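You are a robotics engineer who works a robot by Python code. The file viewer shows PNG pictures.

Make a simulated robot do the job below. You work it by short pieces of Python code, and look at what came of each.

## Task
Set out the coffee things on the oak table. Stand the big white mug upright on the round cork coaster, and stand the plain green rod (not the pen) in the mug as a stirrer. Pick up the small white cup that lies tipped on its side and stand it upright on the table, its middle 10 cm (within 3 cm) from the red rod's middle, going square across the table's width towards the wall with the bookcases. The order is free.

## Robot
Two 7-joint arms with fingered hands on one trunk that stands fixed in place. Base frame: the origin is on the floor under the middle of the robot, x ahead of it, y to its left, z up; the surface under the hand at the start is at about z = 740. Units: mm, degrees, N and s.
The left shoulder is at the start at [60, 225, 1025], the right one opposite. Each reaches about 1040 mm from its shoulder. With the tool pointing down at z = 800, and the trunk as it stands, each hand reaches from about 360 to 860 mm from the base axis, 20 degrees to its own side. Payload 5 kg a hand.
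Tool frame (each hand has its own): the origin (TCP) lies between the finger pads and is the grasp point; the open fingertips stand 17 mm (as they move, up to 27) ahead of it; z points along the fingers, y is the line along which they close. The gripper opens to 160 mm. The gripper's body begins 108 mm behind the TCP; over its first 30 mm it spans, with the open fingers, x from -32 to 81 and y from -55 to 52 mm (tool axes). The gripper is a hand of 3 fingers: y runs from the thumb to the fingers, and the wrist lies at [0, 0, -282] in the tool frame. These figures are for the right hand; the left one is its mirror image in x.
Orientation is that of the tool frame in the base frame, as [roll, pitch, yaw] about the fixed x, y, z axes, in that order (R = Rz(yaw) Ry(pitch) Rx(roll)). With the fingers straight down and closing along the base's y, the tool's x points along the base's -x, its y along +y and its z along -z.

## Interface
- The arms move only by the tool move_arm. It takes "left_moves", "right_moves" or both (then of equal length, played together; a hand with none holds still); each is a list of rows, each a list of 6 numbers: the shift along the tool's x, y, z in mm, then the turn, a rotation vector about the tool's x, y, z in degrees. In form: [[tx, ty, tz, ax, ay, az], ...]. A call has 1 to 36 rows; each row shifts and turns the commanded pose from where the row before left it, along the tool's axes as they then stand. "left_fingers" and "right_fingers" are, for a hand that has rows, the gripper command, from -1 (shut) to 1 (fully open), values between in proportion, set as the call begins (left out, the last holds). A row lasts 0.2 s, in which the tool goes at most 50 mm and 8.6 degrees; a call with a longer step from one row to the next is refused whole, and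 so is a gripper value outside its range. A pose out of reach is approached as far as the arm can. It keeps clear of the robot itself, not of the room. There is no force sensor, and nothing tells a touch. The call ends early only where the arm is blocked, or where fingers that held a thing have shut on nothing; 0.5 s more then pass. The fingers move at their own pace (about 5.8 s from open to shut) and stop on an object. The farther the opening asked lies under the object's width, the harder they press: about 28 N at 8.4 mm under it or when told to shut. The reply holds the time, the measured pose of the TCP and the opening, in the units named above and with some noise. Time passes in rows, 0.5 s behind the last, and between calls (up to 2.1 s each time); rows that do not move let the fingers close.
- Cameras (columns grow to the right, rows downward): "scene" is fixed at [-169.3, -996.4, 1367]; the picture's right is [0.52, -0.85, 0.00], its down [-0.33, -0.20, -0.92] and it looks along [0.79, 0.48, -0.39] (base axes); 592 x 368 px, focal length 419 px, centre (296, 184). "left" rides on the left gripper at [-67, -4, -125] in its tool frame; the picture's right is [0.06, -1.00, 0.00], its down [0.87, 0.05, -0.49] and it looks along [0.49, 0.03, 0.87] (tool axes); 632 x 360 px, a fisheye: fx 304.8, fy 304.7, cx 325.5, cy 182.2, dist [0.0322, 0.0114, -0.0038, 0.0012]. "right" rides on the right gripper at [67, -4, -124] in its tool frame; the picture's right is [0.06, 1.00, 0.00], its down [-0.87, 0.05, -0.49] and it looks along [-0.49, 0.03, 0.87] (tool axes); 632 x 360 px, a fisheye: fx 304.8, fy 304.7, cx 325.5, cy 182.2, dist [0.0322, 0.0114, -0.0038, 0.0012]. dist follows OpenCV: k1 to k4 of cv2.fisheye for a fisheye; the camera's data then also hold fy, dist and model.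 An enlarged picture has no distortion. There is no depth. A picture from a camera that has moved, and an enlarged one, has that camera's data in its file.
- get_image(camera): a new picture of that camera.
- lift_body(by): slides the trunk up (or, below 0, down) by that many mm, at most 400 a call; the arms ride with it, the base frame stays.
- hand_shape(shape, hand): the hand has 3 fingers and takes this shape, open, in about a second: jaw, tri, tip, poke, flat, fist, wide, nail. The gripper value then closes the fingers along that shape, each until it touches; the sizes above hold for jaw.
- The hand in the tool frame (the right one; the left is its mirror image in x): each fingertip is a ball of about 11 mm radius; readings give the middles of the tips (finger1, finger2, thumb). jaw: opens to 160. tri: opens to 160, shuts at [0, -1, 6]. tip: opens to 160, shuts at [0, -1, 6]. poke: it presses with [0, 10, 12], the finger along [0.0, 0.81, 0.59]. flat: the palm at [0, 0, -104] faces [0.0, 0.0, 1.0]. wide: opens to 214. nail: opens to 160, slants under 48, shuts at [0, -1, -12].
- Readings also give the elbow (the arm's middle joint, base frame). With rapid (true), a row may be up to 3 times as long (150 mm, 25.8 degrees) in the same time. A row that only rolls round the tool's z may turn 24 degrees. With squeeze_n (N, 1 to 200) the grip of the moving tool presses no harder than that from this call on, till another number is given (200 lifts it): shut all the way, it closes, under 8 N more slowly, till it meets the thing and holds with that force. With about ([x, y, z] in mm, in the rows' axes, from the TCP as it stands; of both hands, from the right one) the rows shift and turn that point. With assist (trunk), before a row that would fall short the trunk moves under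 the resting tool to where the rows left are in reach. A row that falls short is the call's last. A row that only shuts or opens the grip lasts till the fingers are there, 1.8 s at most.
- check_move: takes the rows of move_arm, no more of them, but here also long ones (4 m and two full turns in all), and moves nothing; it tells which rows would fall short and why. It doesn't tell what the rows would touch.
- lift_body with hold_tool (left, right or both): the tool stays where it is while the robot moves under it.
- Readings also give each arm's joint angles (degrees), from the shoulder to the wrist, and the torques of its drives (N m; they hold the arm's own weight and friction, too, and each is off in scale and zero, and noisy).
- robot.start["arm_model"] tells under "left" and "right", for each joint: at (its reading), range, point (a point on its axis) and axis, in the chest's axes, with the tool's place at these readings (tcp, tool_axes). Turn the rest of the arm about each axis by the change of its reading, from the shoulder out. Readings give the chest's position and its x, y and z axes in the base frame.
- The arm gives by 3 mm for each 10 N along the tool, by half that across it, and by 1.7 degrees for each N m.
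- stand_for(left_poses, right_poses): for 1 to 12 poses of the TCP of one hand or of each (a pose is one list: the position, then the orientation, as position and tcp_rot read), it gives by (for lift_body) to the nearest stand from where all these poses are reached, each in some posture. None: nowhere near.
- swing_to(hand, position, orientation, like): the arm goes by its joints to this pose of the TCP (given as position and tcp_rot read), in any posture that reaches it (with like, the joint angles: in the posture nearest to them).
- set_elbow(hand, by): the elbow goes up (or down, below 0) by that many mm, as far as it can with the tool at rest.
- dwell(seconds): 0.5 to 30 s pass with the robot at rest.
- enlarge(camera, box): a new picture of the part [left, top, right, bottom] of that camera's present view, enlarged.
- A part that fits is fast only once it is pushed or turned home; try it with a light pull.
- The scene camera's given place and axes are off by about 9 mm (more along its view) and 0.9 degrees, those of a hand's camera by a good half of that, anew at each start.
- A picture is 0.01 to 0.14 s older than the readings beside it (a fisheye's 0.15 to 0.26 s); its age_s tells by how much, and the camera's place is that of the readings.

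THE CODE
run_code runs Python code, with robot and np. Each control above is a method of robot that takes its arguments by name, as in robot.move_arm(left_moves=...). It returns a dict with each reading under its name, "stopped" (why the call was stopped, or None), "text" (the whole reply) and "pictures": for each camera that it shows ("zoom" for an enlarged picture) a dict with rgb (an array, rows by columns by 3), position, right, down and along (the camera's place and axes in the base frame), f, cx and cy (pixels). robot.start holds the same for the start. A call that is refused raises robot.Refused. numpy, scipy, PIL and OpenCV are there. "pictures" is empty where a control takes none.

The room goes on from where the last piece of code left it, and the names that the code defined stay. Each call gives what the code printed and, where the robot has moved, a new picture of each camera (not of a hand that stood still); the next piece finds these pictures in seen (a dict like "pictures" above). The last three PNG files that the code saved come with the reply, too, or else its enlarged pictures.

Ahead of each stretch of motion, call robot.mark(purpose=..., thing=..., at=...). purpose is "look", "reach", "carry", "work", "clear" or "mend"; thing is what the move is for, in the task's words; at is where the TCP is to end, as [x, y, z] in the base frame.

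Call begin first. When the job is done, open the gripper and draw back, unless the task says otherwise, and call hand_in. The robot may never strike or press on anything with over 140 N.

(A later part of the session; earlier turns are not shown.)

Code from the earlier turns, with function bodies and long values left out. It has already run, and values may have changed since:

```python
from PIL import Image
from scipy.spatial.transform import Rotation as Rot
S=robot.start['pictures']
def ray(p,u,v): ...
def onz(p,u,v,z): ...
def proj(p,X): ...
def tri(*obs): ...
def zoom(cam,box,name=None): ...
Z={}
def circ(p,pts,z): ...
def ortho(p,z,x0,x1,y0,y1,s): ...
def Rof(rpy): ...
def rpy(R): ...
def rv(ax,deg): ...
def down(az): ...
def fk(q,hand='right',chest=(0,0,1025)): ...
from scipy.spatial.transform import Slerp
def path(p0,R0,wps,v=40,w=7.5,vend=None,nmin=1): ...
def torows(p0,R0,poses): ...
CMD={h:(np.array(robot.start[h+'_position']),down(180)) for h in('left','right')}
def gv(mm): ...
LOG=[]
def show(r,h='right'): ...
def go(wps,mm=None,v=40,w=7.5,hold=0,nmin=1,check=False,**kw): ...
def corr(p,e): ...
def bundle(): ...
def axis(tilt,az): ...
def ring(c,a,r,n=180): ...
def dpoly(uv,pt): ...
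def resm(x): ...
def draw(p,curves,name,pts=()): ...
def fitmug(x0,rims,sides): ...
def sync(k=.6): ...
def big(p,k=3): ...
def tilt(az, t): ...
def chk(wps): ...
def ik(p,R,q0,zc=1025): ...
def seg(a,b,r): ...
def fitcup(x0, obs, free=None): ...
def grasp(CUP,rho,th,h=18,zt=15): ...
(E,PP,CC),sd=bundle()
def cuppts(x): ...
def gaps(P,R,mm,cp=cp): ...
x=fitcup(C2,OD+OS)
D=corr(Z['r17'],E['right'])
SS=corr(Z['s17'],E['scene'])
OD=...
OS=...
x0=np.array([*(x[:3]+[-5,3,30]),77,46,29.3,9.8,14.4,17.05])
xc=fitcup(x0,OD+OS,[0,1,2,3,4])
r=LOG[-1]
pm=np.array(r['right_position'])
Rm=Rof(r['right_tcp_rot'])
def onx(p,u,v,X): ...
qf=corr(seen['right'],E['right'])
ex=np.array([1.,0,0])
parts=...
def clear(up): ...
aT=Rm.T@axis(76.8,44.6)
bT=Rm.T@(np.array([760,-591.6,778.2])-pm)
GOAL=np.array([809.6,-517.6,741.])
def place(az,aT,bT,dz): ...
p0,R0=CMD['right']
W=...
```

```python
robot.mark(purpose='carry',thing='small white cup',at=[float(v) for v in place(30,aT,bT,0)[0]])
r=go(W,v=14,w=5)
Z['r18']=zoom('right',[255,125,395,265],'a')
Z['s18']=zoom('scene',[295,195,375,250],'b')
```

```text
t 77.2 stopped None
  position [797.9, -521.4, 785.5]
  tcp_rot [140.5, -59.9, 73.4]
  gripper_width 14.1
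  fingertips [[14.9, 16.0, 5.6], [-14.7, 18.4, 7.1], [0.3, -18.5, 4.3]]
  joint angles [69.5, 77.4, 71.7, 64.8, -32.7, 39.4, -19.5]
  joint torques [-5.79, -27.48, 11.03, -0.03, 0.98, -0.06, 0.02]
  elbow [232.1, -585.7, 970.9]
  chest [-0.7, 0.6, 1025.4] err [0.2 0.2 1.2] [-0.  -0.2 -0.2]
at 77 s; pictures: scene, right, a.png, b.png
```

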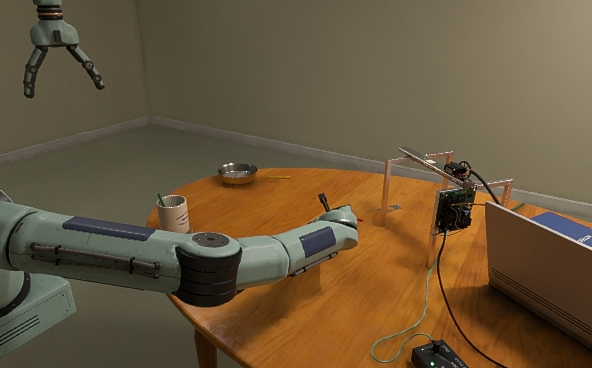

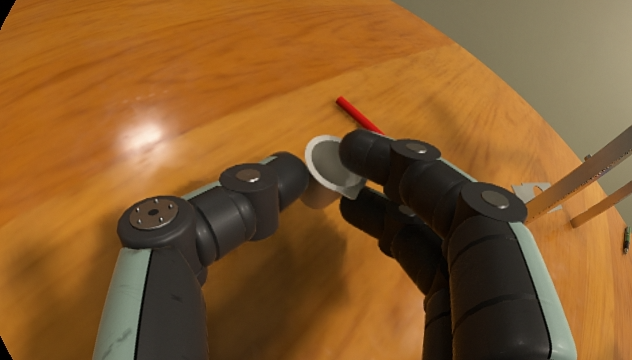

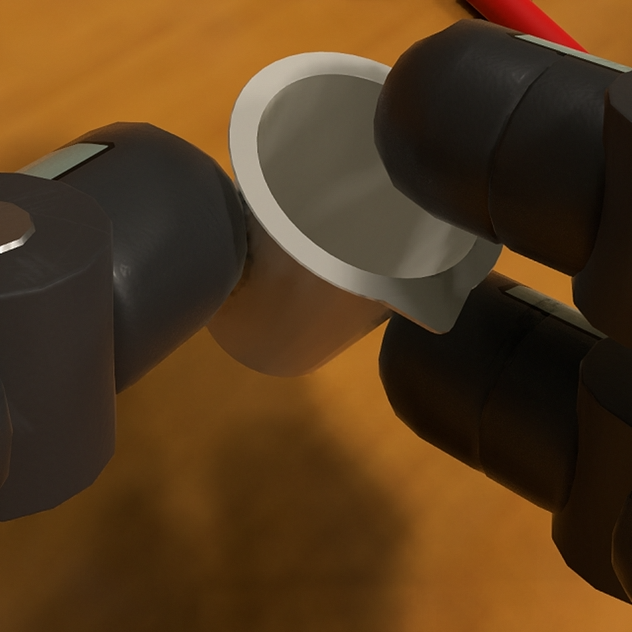

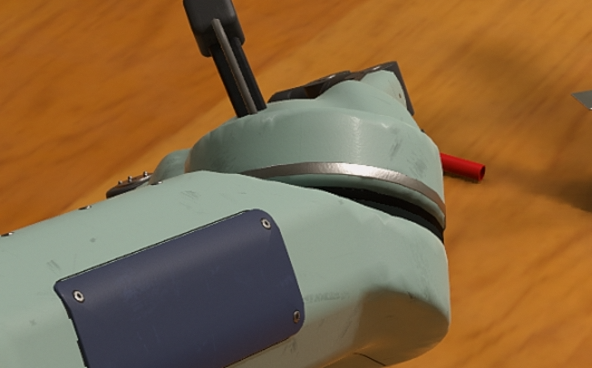

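```python
qf=corr(seen['right'],E['right'])
print(tri((qf,339.5,99),(corr(Z['r_cup'],E['right']),565,498)),onz(qf,339.5,99,744.5))
Pp,Rp=place(30,aT,bT,-1.0)
r=go([(Pp,Rp)],v=4.5)
Z['r19']=zoom('right',[255,125,395,265],'a')
```

```text
(array([ 912.7, -466.2,  741.8]), [0.9, 0.9]) [ 910.3 -467.6  744.5]
t 78.7 stopped None
  position [797.9, -521.3, 767.6]
  tcp_rot [140.6, -60.0, 73.4]
  gripper_width 14.1
  fingertips [[14.9, 16.0, 5.6], [-14.7, 18.4, 7.1], [0.3, -18.5, 4.3]]
  joint angles [69.3, 79.1, 71.5, 63.6, -32.7, 39.6, -21.2]
  joint torques [-6.42, -27.3, 10.95, 0.11, 0.95, 0.01, 0.01]
  elbow [235.1, -583.2, 960.7]
  chest [-0.7, 0.8, 1025.4] err [0.2 0.3 0.3] [ 0.1 -0.1 -0.1]
at 79 s; pictures: scene, right, a.png
```

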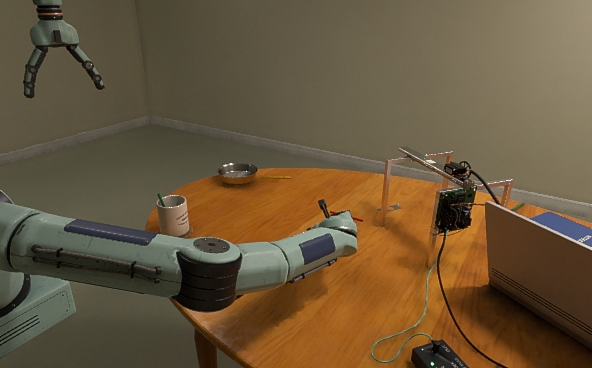

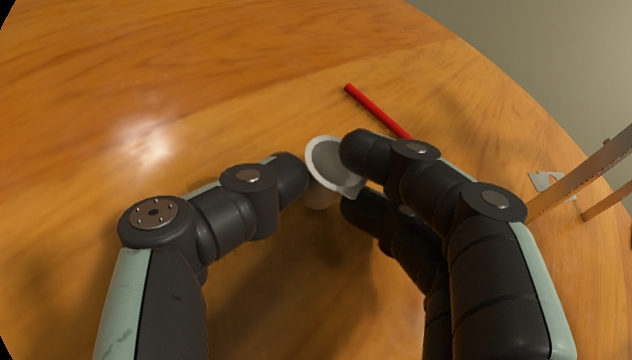

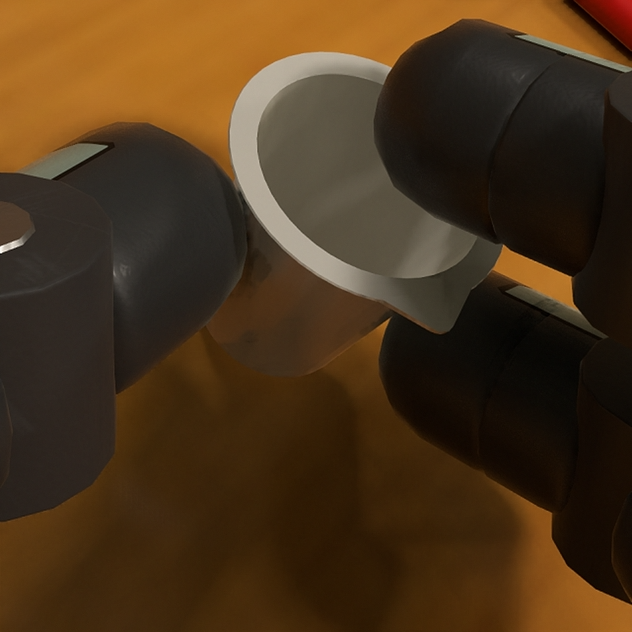

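```python
Pp,Rp=place(30,aT,bT,-3.2)
r=go([(Pp,Rp)],v=3)
Z['r20']=zoom('right',[255,125,395,265],'a')
d=np.abs(Z['r20']['rgb'].astype(int)-Z['r19']['rgb']).clip(0,50)*5;Image.fromarray(d.astype(np.uint8)).save('b.png')
```

```text
t 79.6 stopped None
  position [798.0, -520.6, 766.4]
  tcp_rot [140.4, -59.8, 73.5]
  gripper_width 14.0
  fingertips [[14.9, 16.0, 5.6], [-14.7, 18.4, 7.1], [0.3, -18.5, 4.3]]
  joint angles [69.4, 79.2, 71.5, 63.7, -32.7, 39.4, -21.2]
  joint torques [-5.59, -27.22, 10.63, 0.4, 0.95, -0.07, 0.08]
  elbow [233.2, -585.0, 963.0]
  chest [-0.8, 0.8, 1025.4] err [0.3 1.  1.3] [-0.1 -0.2 -0.2]
at 80 s; pictures: scene, a.png, b.png
```

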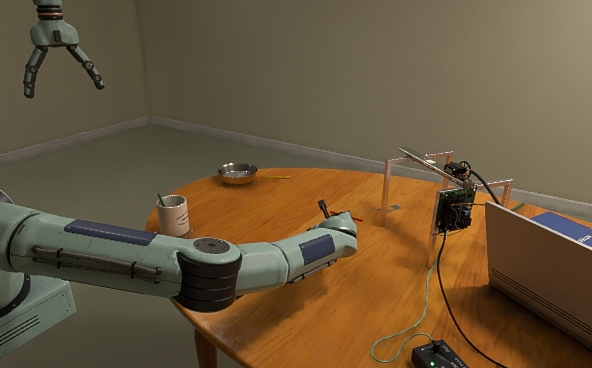

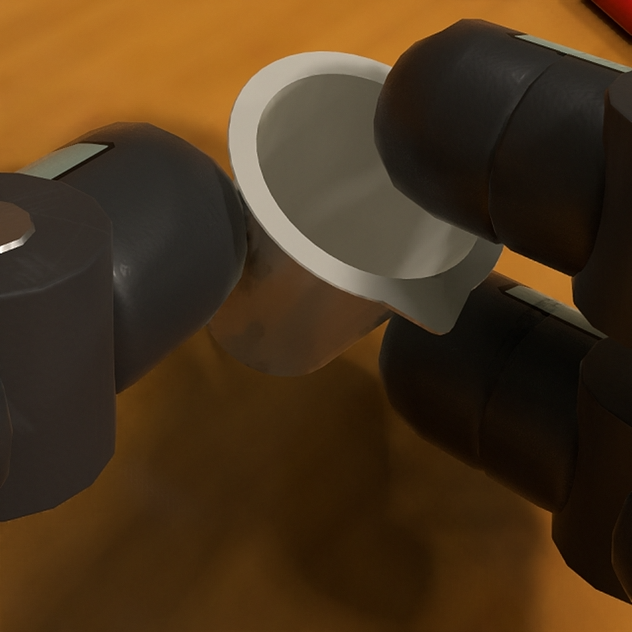

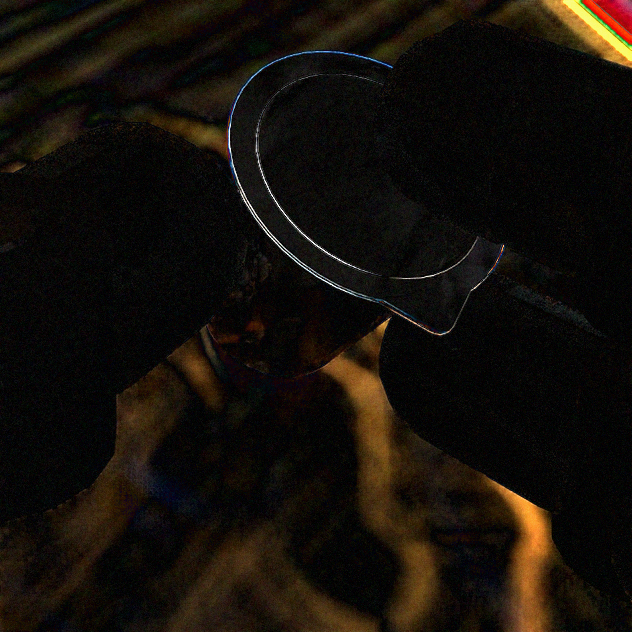

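```python
robot.mark(purpose='clear',thing='small white cup',at=[float(v) for v in CMD['right'][0]])
r=go([],mm=38,hold=1)
Z['r21']=zoom('right',[255,125,395,265],'a')
```

```text
t 80.9 stopped None
  position [798.0, -520.9, 765.9]
  tcp_rot [140.7, -59.8, 73.3]
  gripper_width 37.5
  fingertips [[15.5, 28.8, 5.6], [-14.0, 29.1, 7.1], [-0.1, -30.8, 5.4]]
  joint angles [69.4, 79.2, 71.5, 63.7, -32.7, 39.4, -21.3]
  joint torques [-5.98, -27.43, 10.75, 0.47, 0.92, 0.0, 0.05]
  elbow [233.2, -585.0, 963.0]
  chest [-0.7, 0.8, 1025.4] err [0.3 0.7 0.8] [-0.1 -0.  -0.1]
at 81 s; pictures: scene, right, a.png
```

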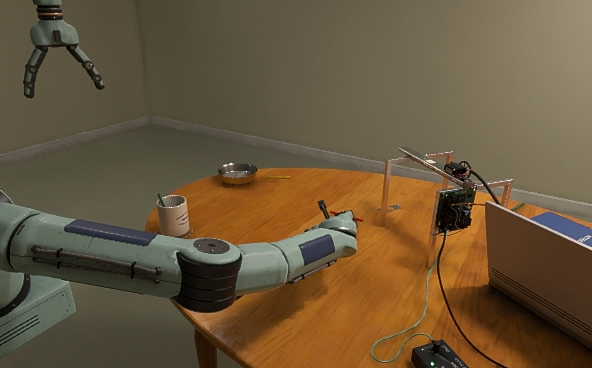

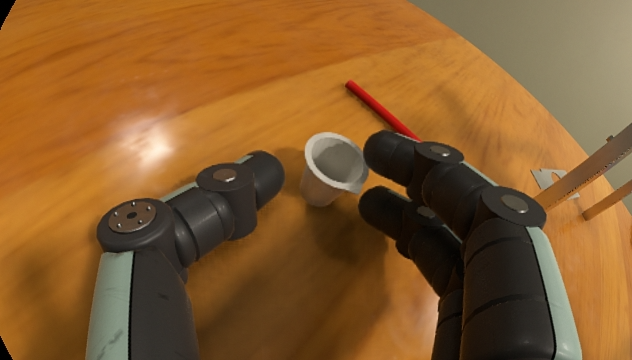

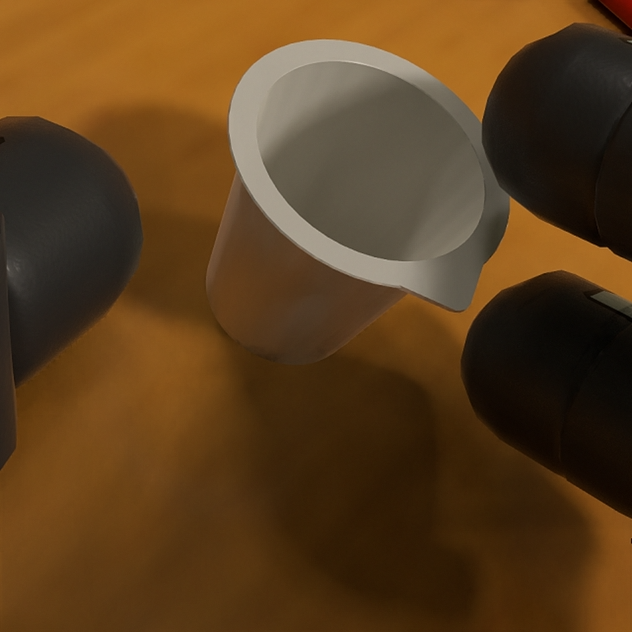

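```python
D=corr(Z['r21'],E['right'])
OD=[(D,'fl',[(229,130),(325,39),(420,70),(500,237),(300,247),(246,187),(258,64),(360,279)]),(D,'in',[(258,132),(335,61),(485,190),(400,262)]),(D,'base',[(206,288),(232,340),(293,364),(325,355)]),(D,'side',[(235,180),(212,255),(400,296),(345,342)])]
xc=fitcup([810,-518,739,0,0,29.3,9.8,14.4,17.05],OD,[0,1,2])
tab=np.array([onz(D,u,v,xc[2]+29.3) for u,v in((460,311),(470,303),(430,299),(478,280))]);cp2=np.vstack([cuppts(xc),tab])
p0,R0=CMD['right']
Rf=rv(np.cross([0,0,1.],axis(90,30)),25)@R0
W=[(p0+[-10,-7,24],R0),(p0+[-35,-14,70],R0),((650,-490,960),Rf)]
H=seg([15,29,6],[15,46,-14],10.5)+seg([-14.5,29,7],[-14.5,46,-14],10.5)+seg([0,-31,5],[0,-42,-17],11.7)
print([round(min(np.linalg.norm(cp2-(p0+[.3,.7,.8]+s*np.array([-10,-7,24])+R0@c),axis=1).min()-r_ for c,r_ in H),1) for s in(0,.2,.4,.6,.8,1,1.3)])
q=np.array(LOG[-1]['right_joint angles']);Q=[]
for p,R in path(p0,R0,W,24,5): q,e=ik(p,R,q);Q.append(q)
print(np.array(Q)[::3],Rf[:,2]);go(W,v=24,w=5,check=True)
```

```text
[ 809.4 -517.3  739.     0.     0.    29.3    9.8   14.4   17.1] rms 0.21
[np.float64(5.3), np.float64(4.1), np.float64(4.7), np.float64(6.8), np.float64(9.2), np.float64(11.9), np.float64(17.4)]
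[[ 69.8  78.4  71.5  64.2 -32.6  40.  -20.9]
 [ 74.5  71.8  72.8  71.7 -31.3  39.5 -16.9]
 [ 76.6  56.7  68.5  80.9 -31.3  39.6  -5.4]
 [ 77.5  42.4  65.9  88.5 -31.6  43.    3.1]
 [ 78.2  33.8  65.5  93.2 -31.7  46.    7.2]] [ 0.6  0.3 -0.7]
13 every row is in reach
right fingertips at the last pose, as now bent (base frame): [[680.0, -497.0, 972.0], [668.0, -517.0, 953.0], [631.0, -466.0, 950.0]]
at 81 s; pictures: scene
```

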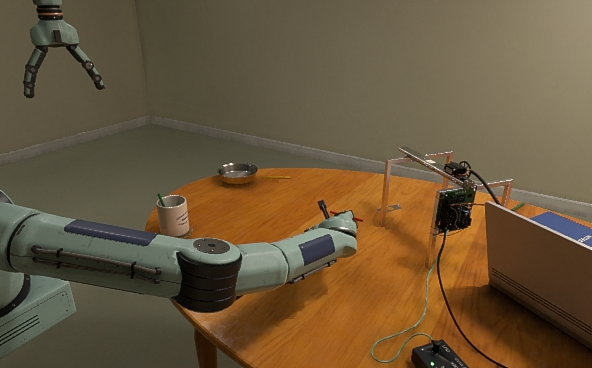

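```python
dv=np.array([-10,-7,24.])
poses=[(p0+s*dv,R0) for s in(.15,.35,.6,.9)]
poses+=path(*poses[-1],W[1:],26,5)
robot.mark(purpose='clear',thing='small white cup',at=[650,-490,960])
r=robot.move_arm(right_moves=torows(p0,R0,poses),right_fingers=gv(130));CMD['right']=poses[-1];show(r)
Z['r22']=zoom('right',[255,90,395,230],'a')
Z['s22']=zoom('scene',[295,195,375,250],'b')
Z['l22']=zoom('left',[370,175,465,290],'c')
```

```text
t 84.3 stopped None
  position [647.8, -488.5, 960.3]
  tcp_rot [162.5, -39.0, 56.2]
  gripper_width 129.2
  fingertips [[15.2, 74.7, 7.2], [-15.3, 75.0, 6.1], [0.9, -76.5, 5.1]]
  joint angles [79.0, 33.9, 66.5, 94.2, -32.6, 45.1, 8.6]
  joint torques [-4.75, -21.25, 9.31, -6.41, 0.54, -0.47, 0.0]
  elbow [140.8, -548.3, 1251.9]
  chest [-0.7, 0.7, 1025.4] err [-2.2  1.5  0.3] [-0.1 -0.1 -0.2]
at 84 s; pictures: scene, right, a.png, b.png, c.png
```

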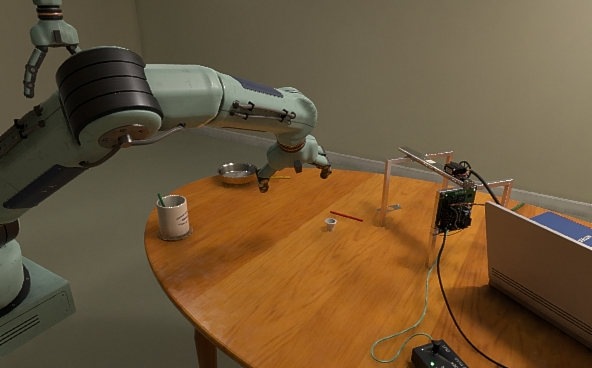

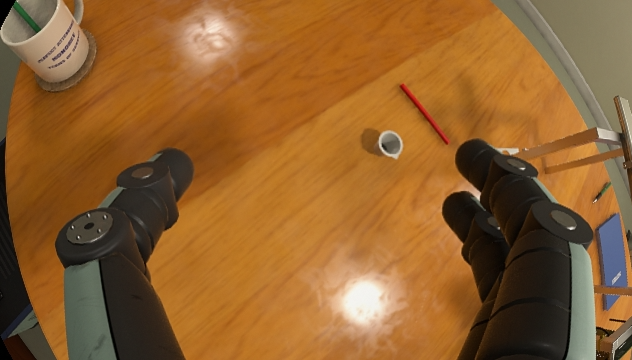

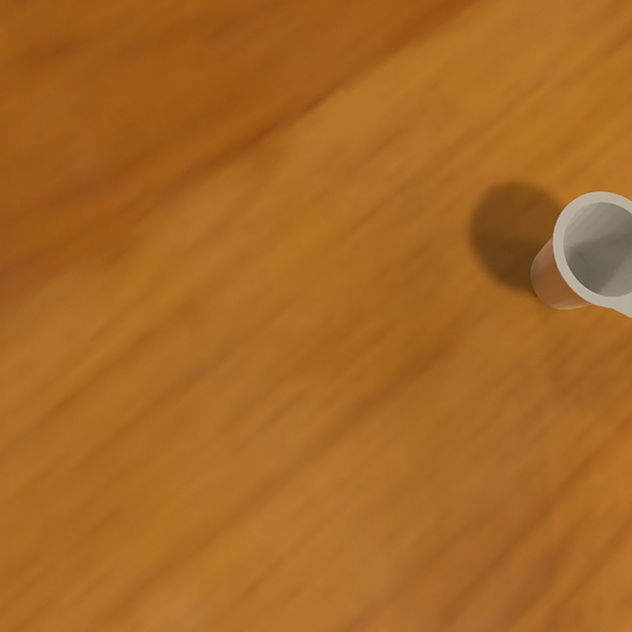

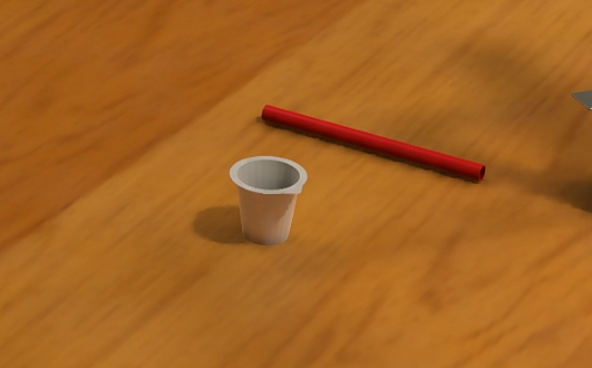

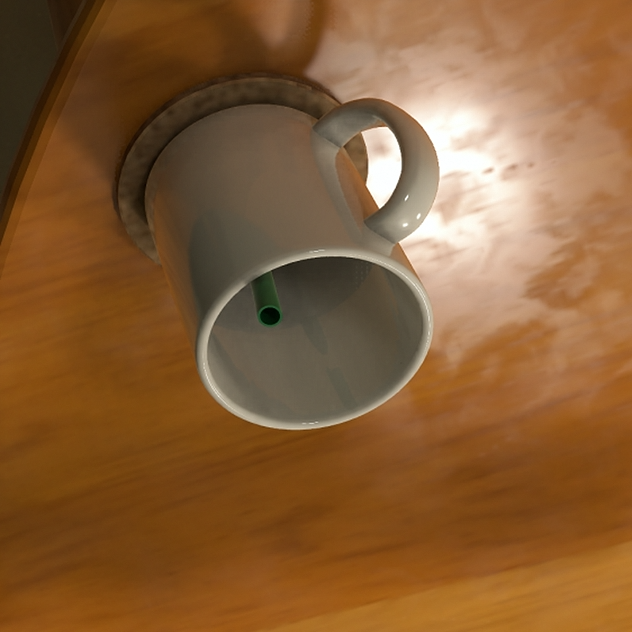

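```python
qf=corr(seen['right'],E['right']);qs=corr(Z['s22'],E['scene'])
c,e1=tri((qf,390.5,143.5),(qs,268,174));a_,e2=tri((qf,402.5,85),(qs,266,113));b_,e3=tri((qf,447,142.5),(qs,482,172))
print(c,a_,b_,e1,e2,e3);d=(c-(a_+b_)/2)[:2];print('offset',d,np.linalg.norm(d),np.degrees(np.arctan2(d[1],d[0])))
s1,s2=onz(qf,450,38,739),onz(qf,205,192,739);print('plank seam direction',np.degrees(np.arctan2(*(s2-s1)[1::-1])))
zoom('scene',[135,183,215,248],'b')
im=np.vstack([S['scene']['rgb'][130:,130:],seen['scene']['rgb'][130:,130:]]);Image.fromarray(im).resize((im.shape[1]*2,im.shape[0]*2),Image.LANCZOS).save('a.png')
```

```text
[ 808.8 -516.6  772.2] [ 905.4 -468.2  746.9] [ 907.1 -577.1  744.9] [1.6, 1.6] [0.3, 0.3] [2.4, 2.4]
offset [-97.5   6. ] 97.64311712339158 176.469580185645
plank seam direction 175.4497829743234
at 84 s; pictures: b.png, a.png
```

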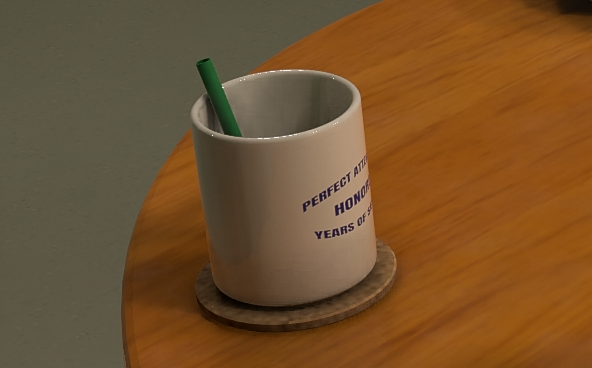

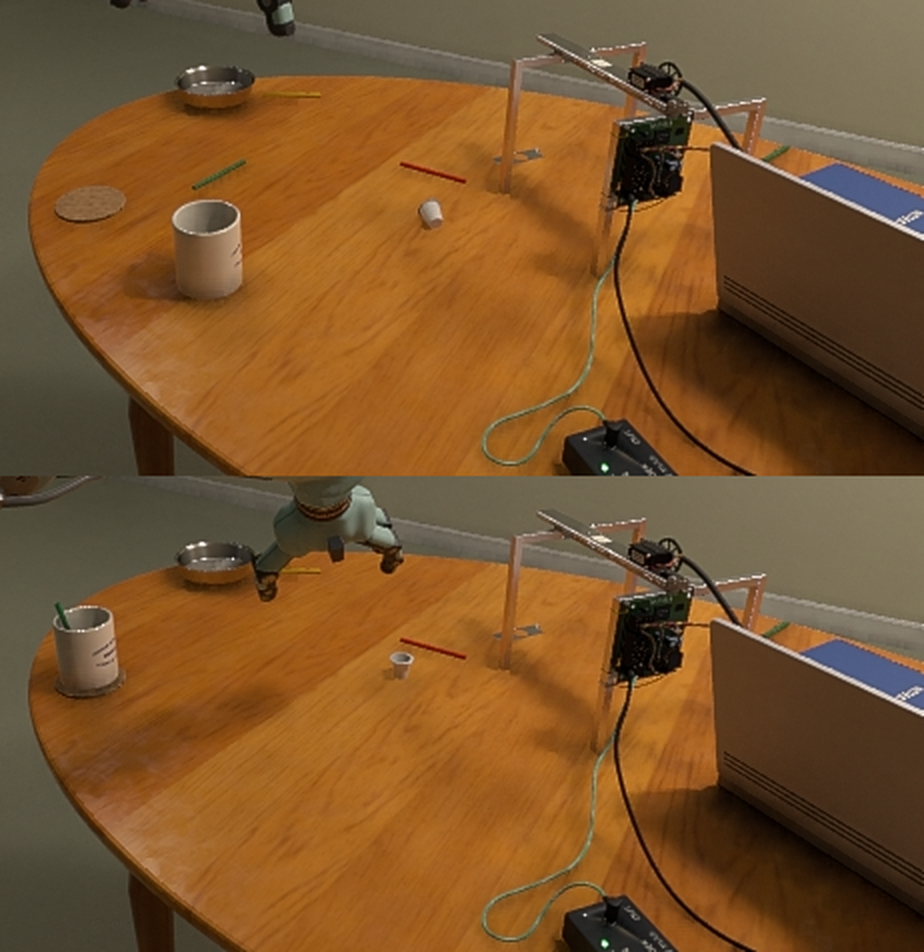

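Request:
hand_in()

```text
Handed in.
```

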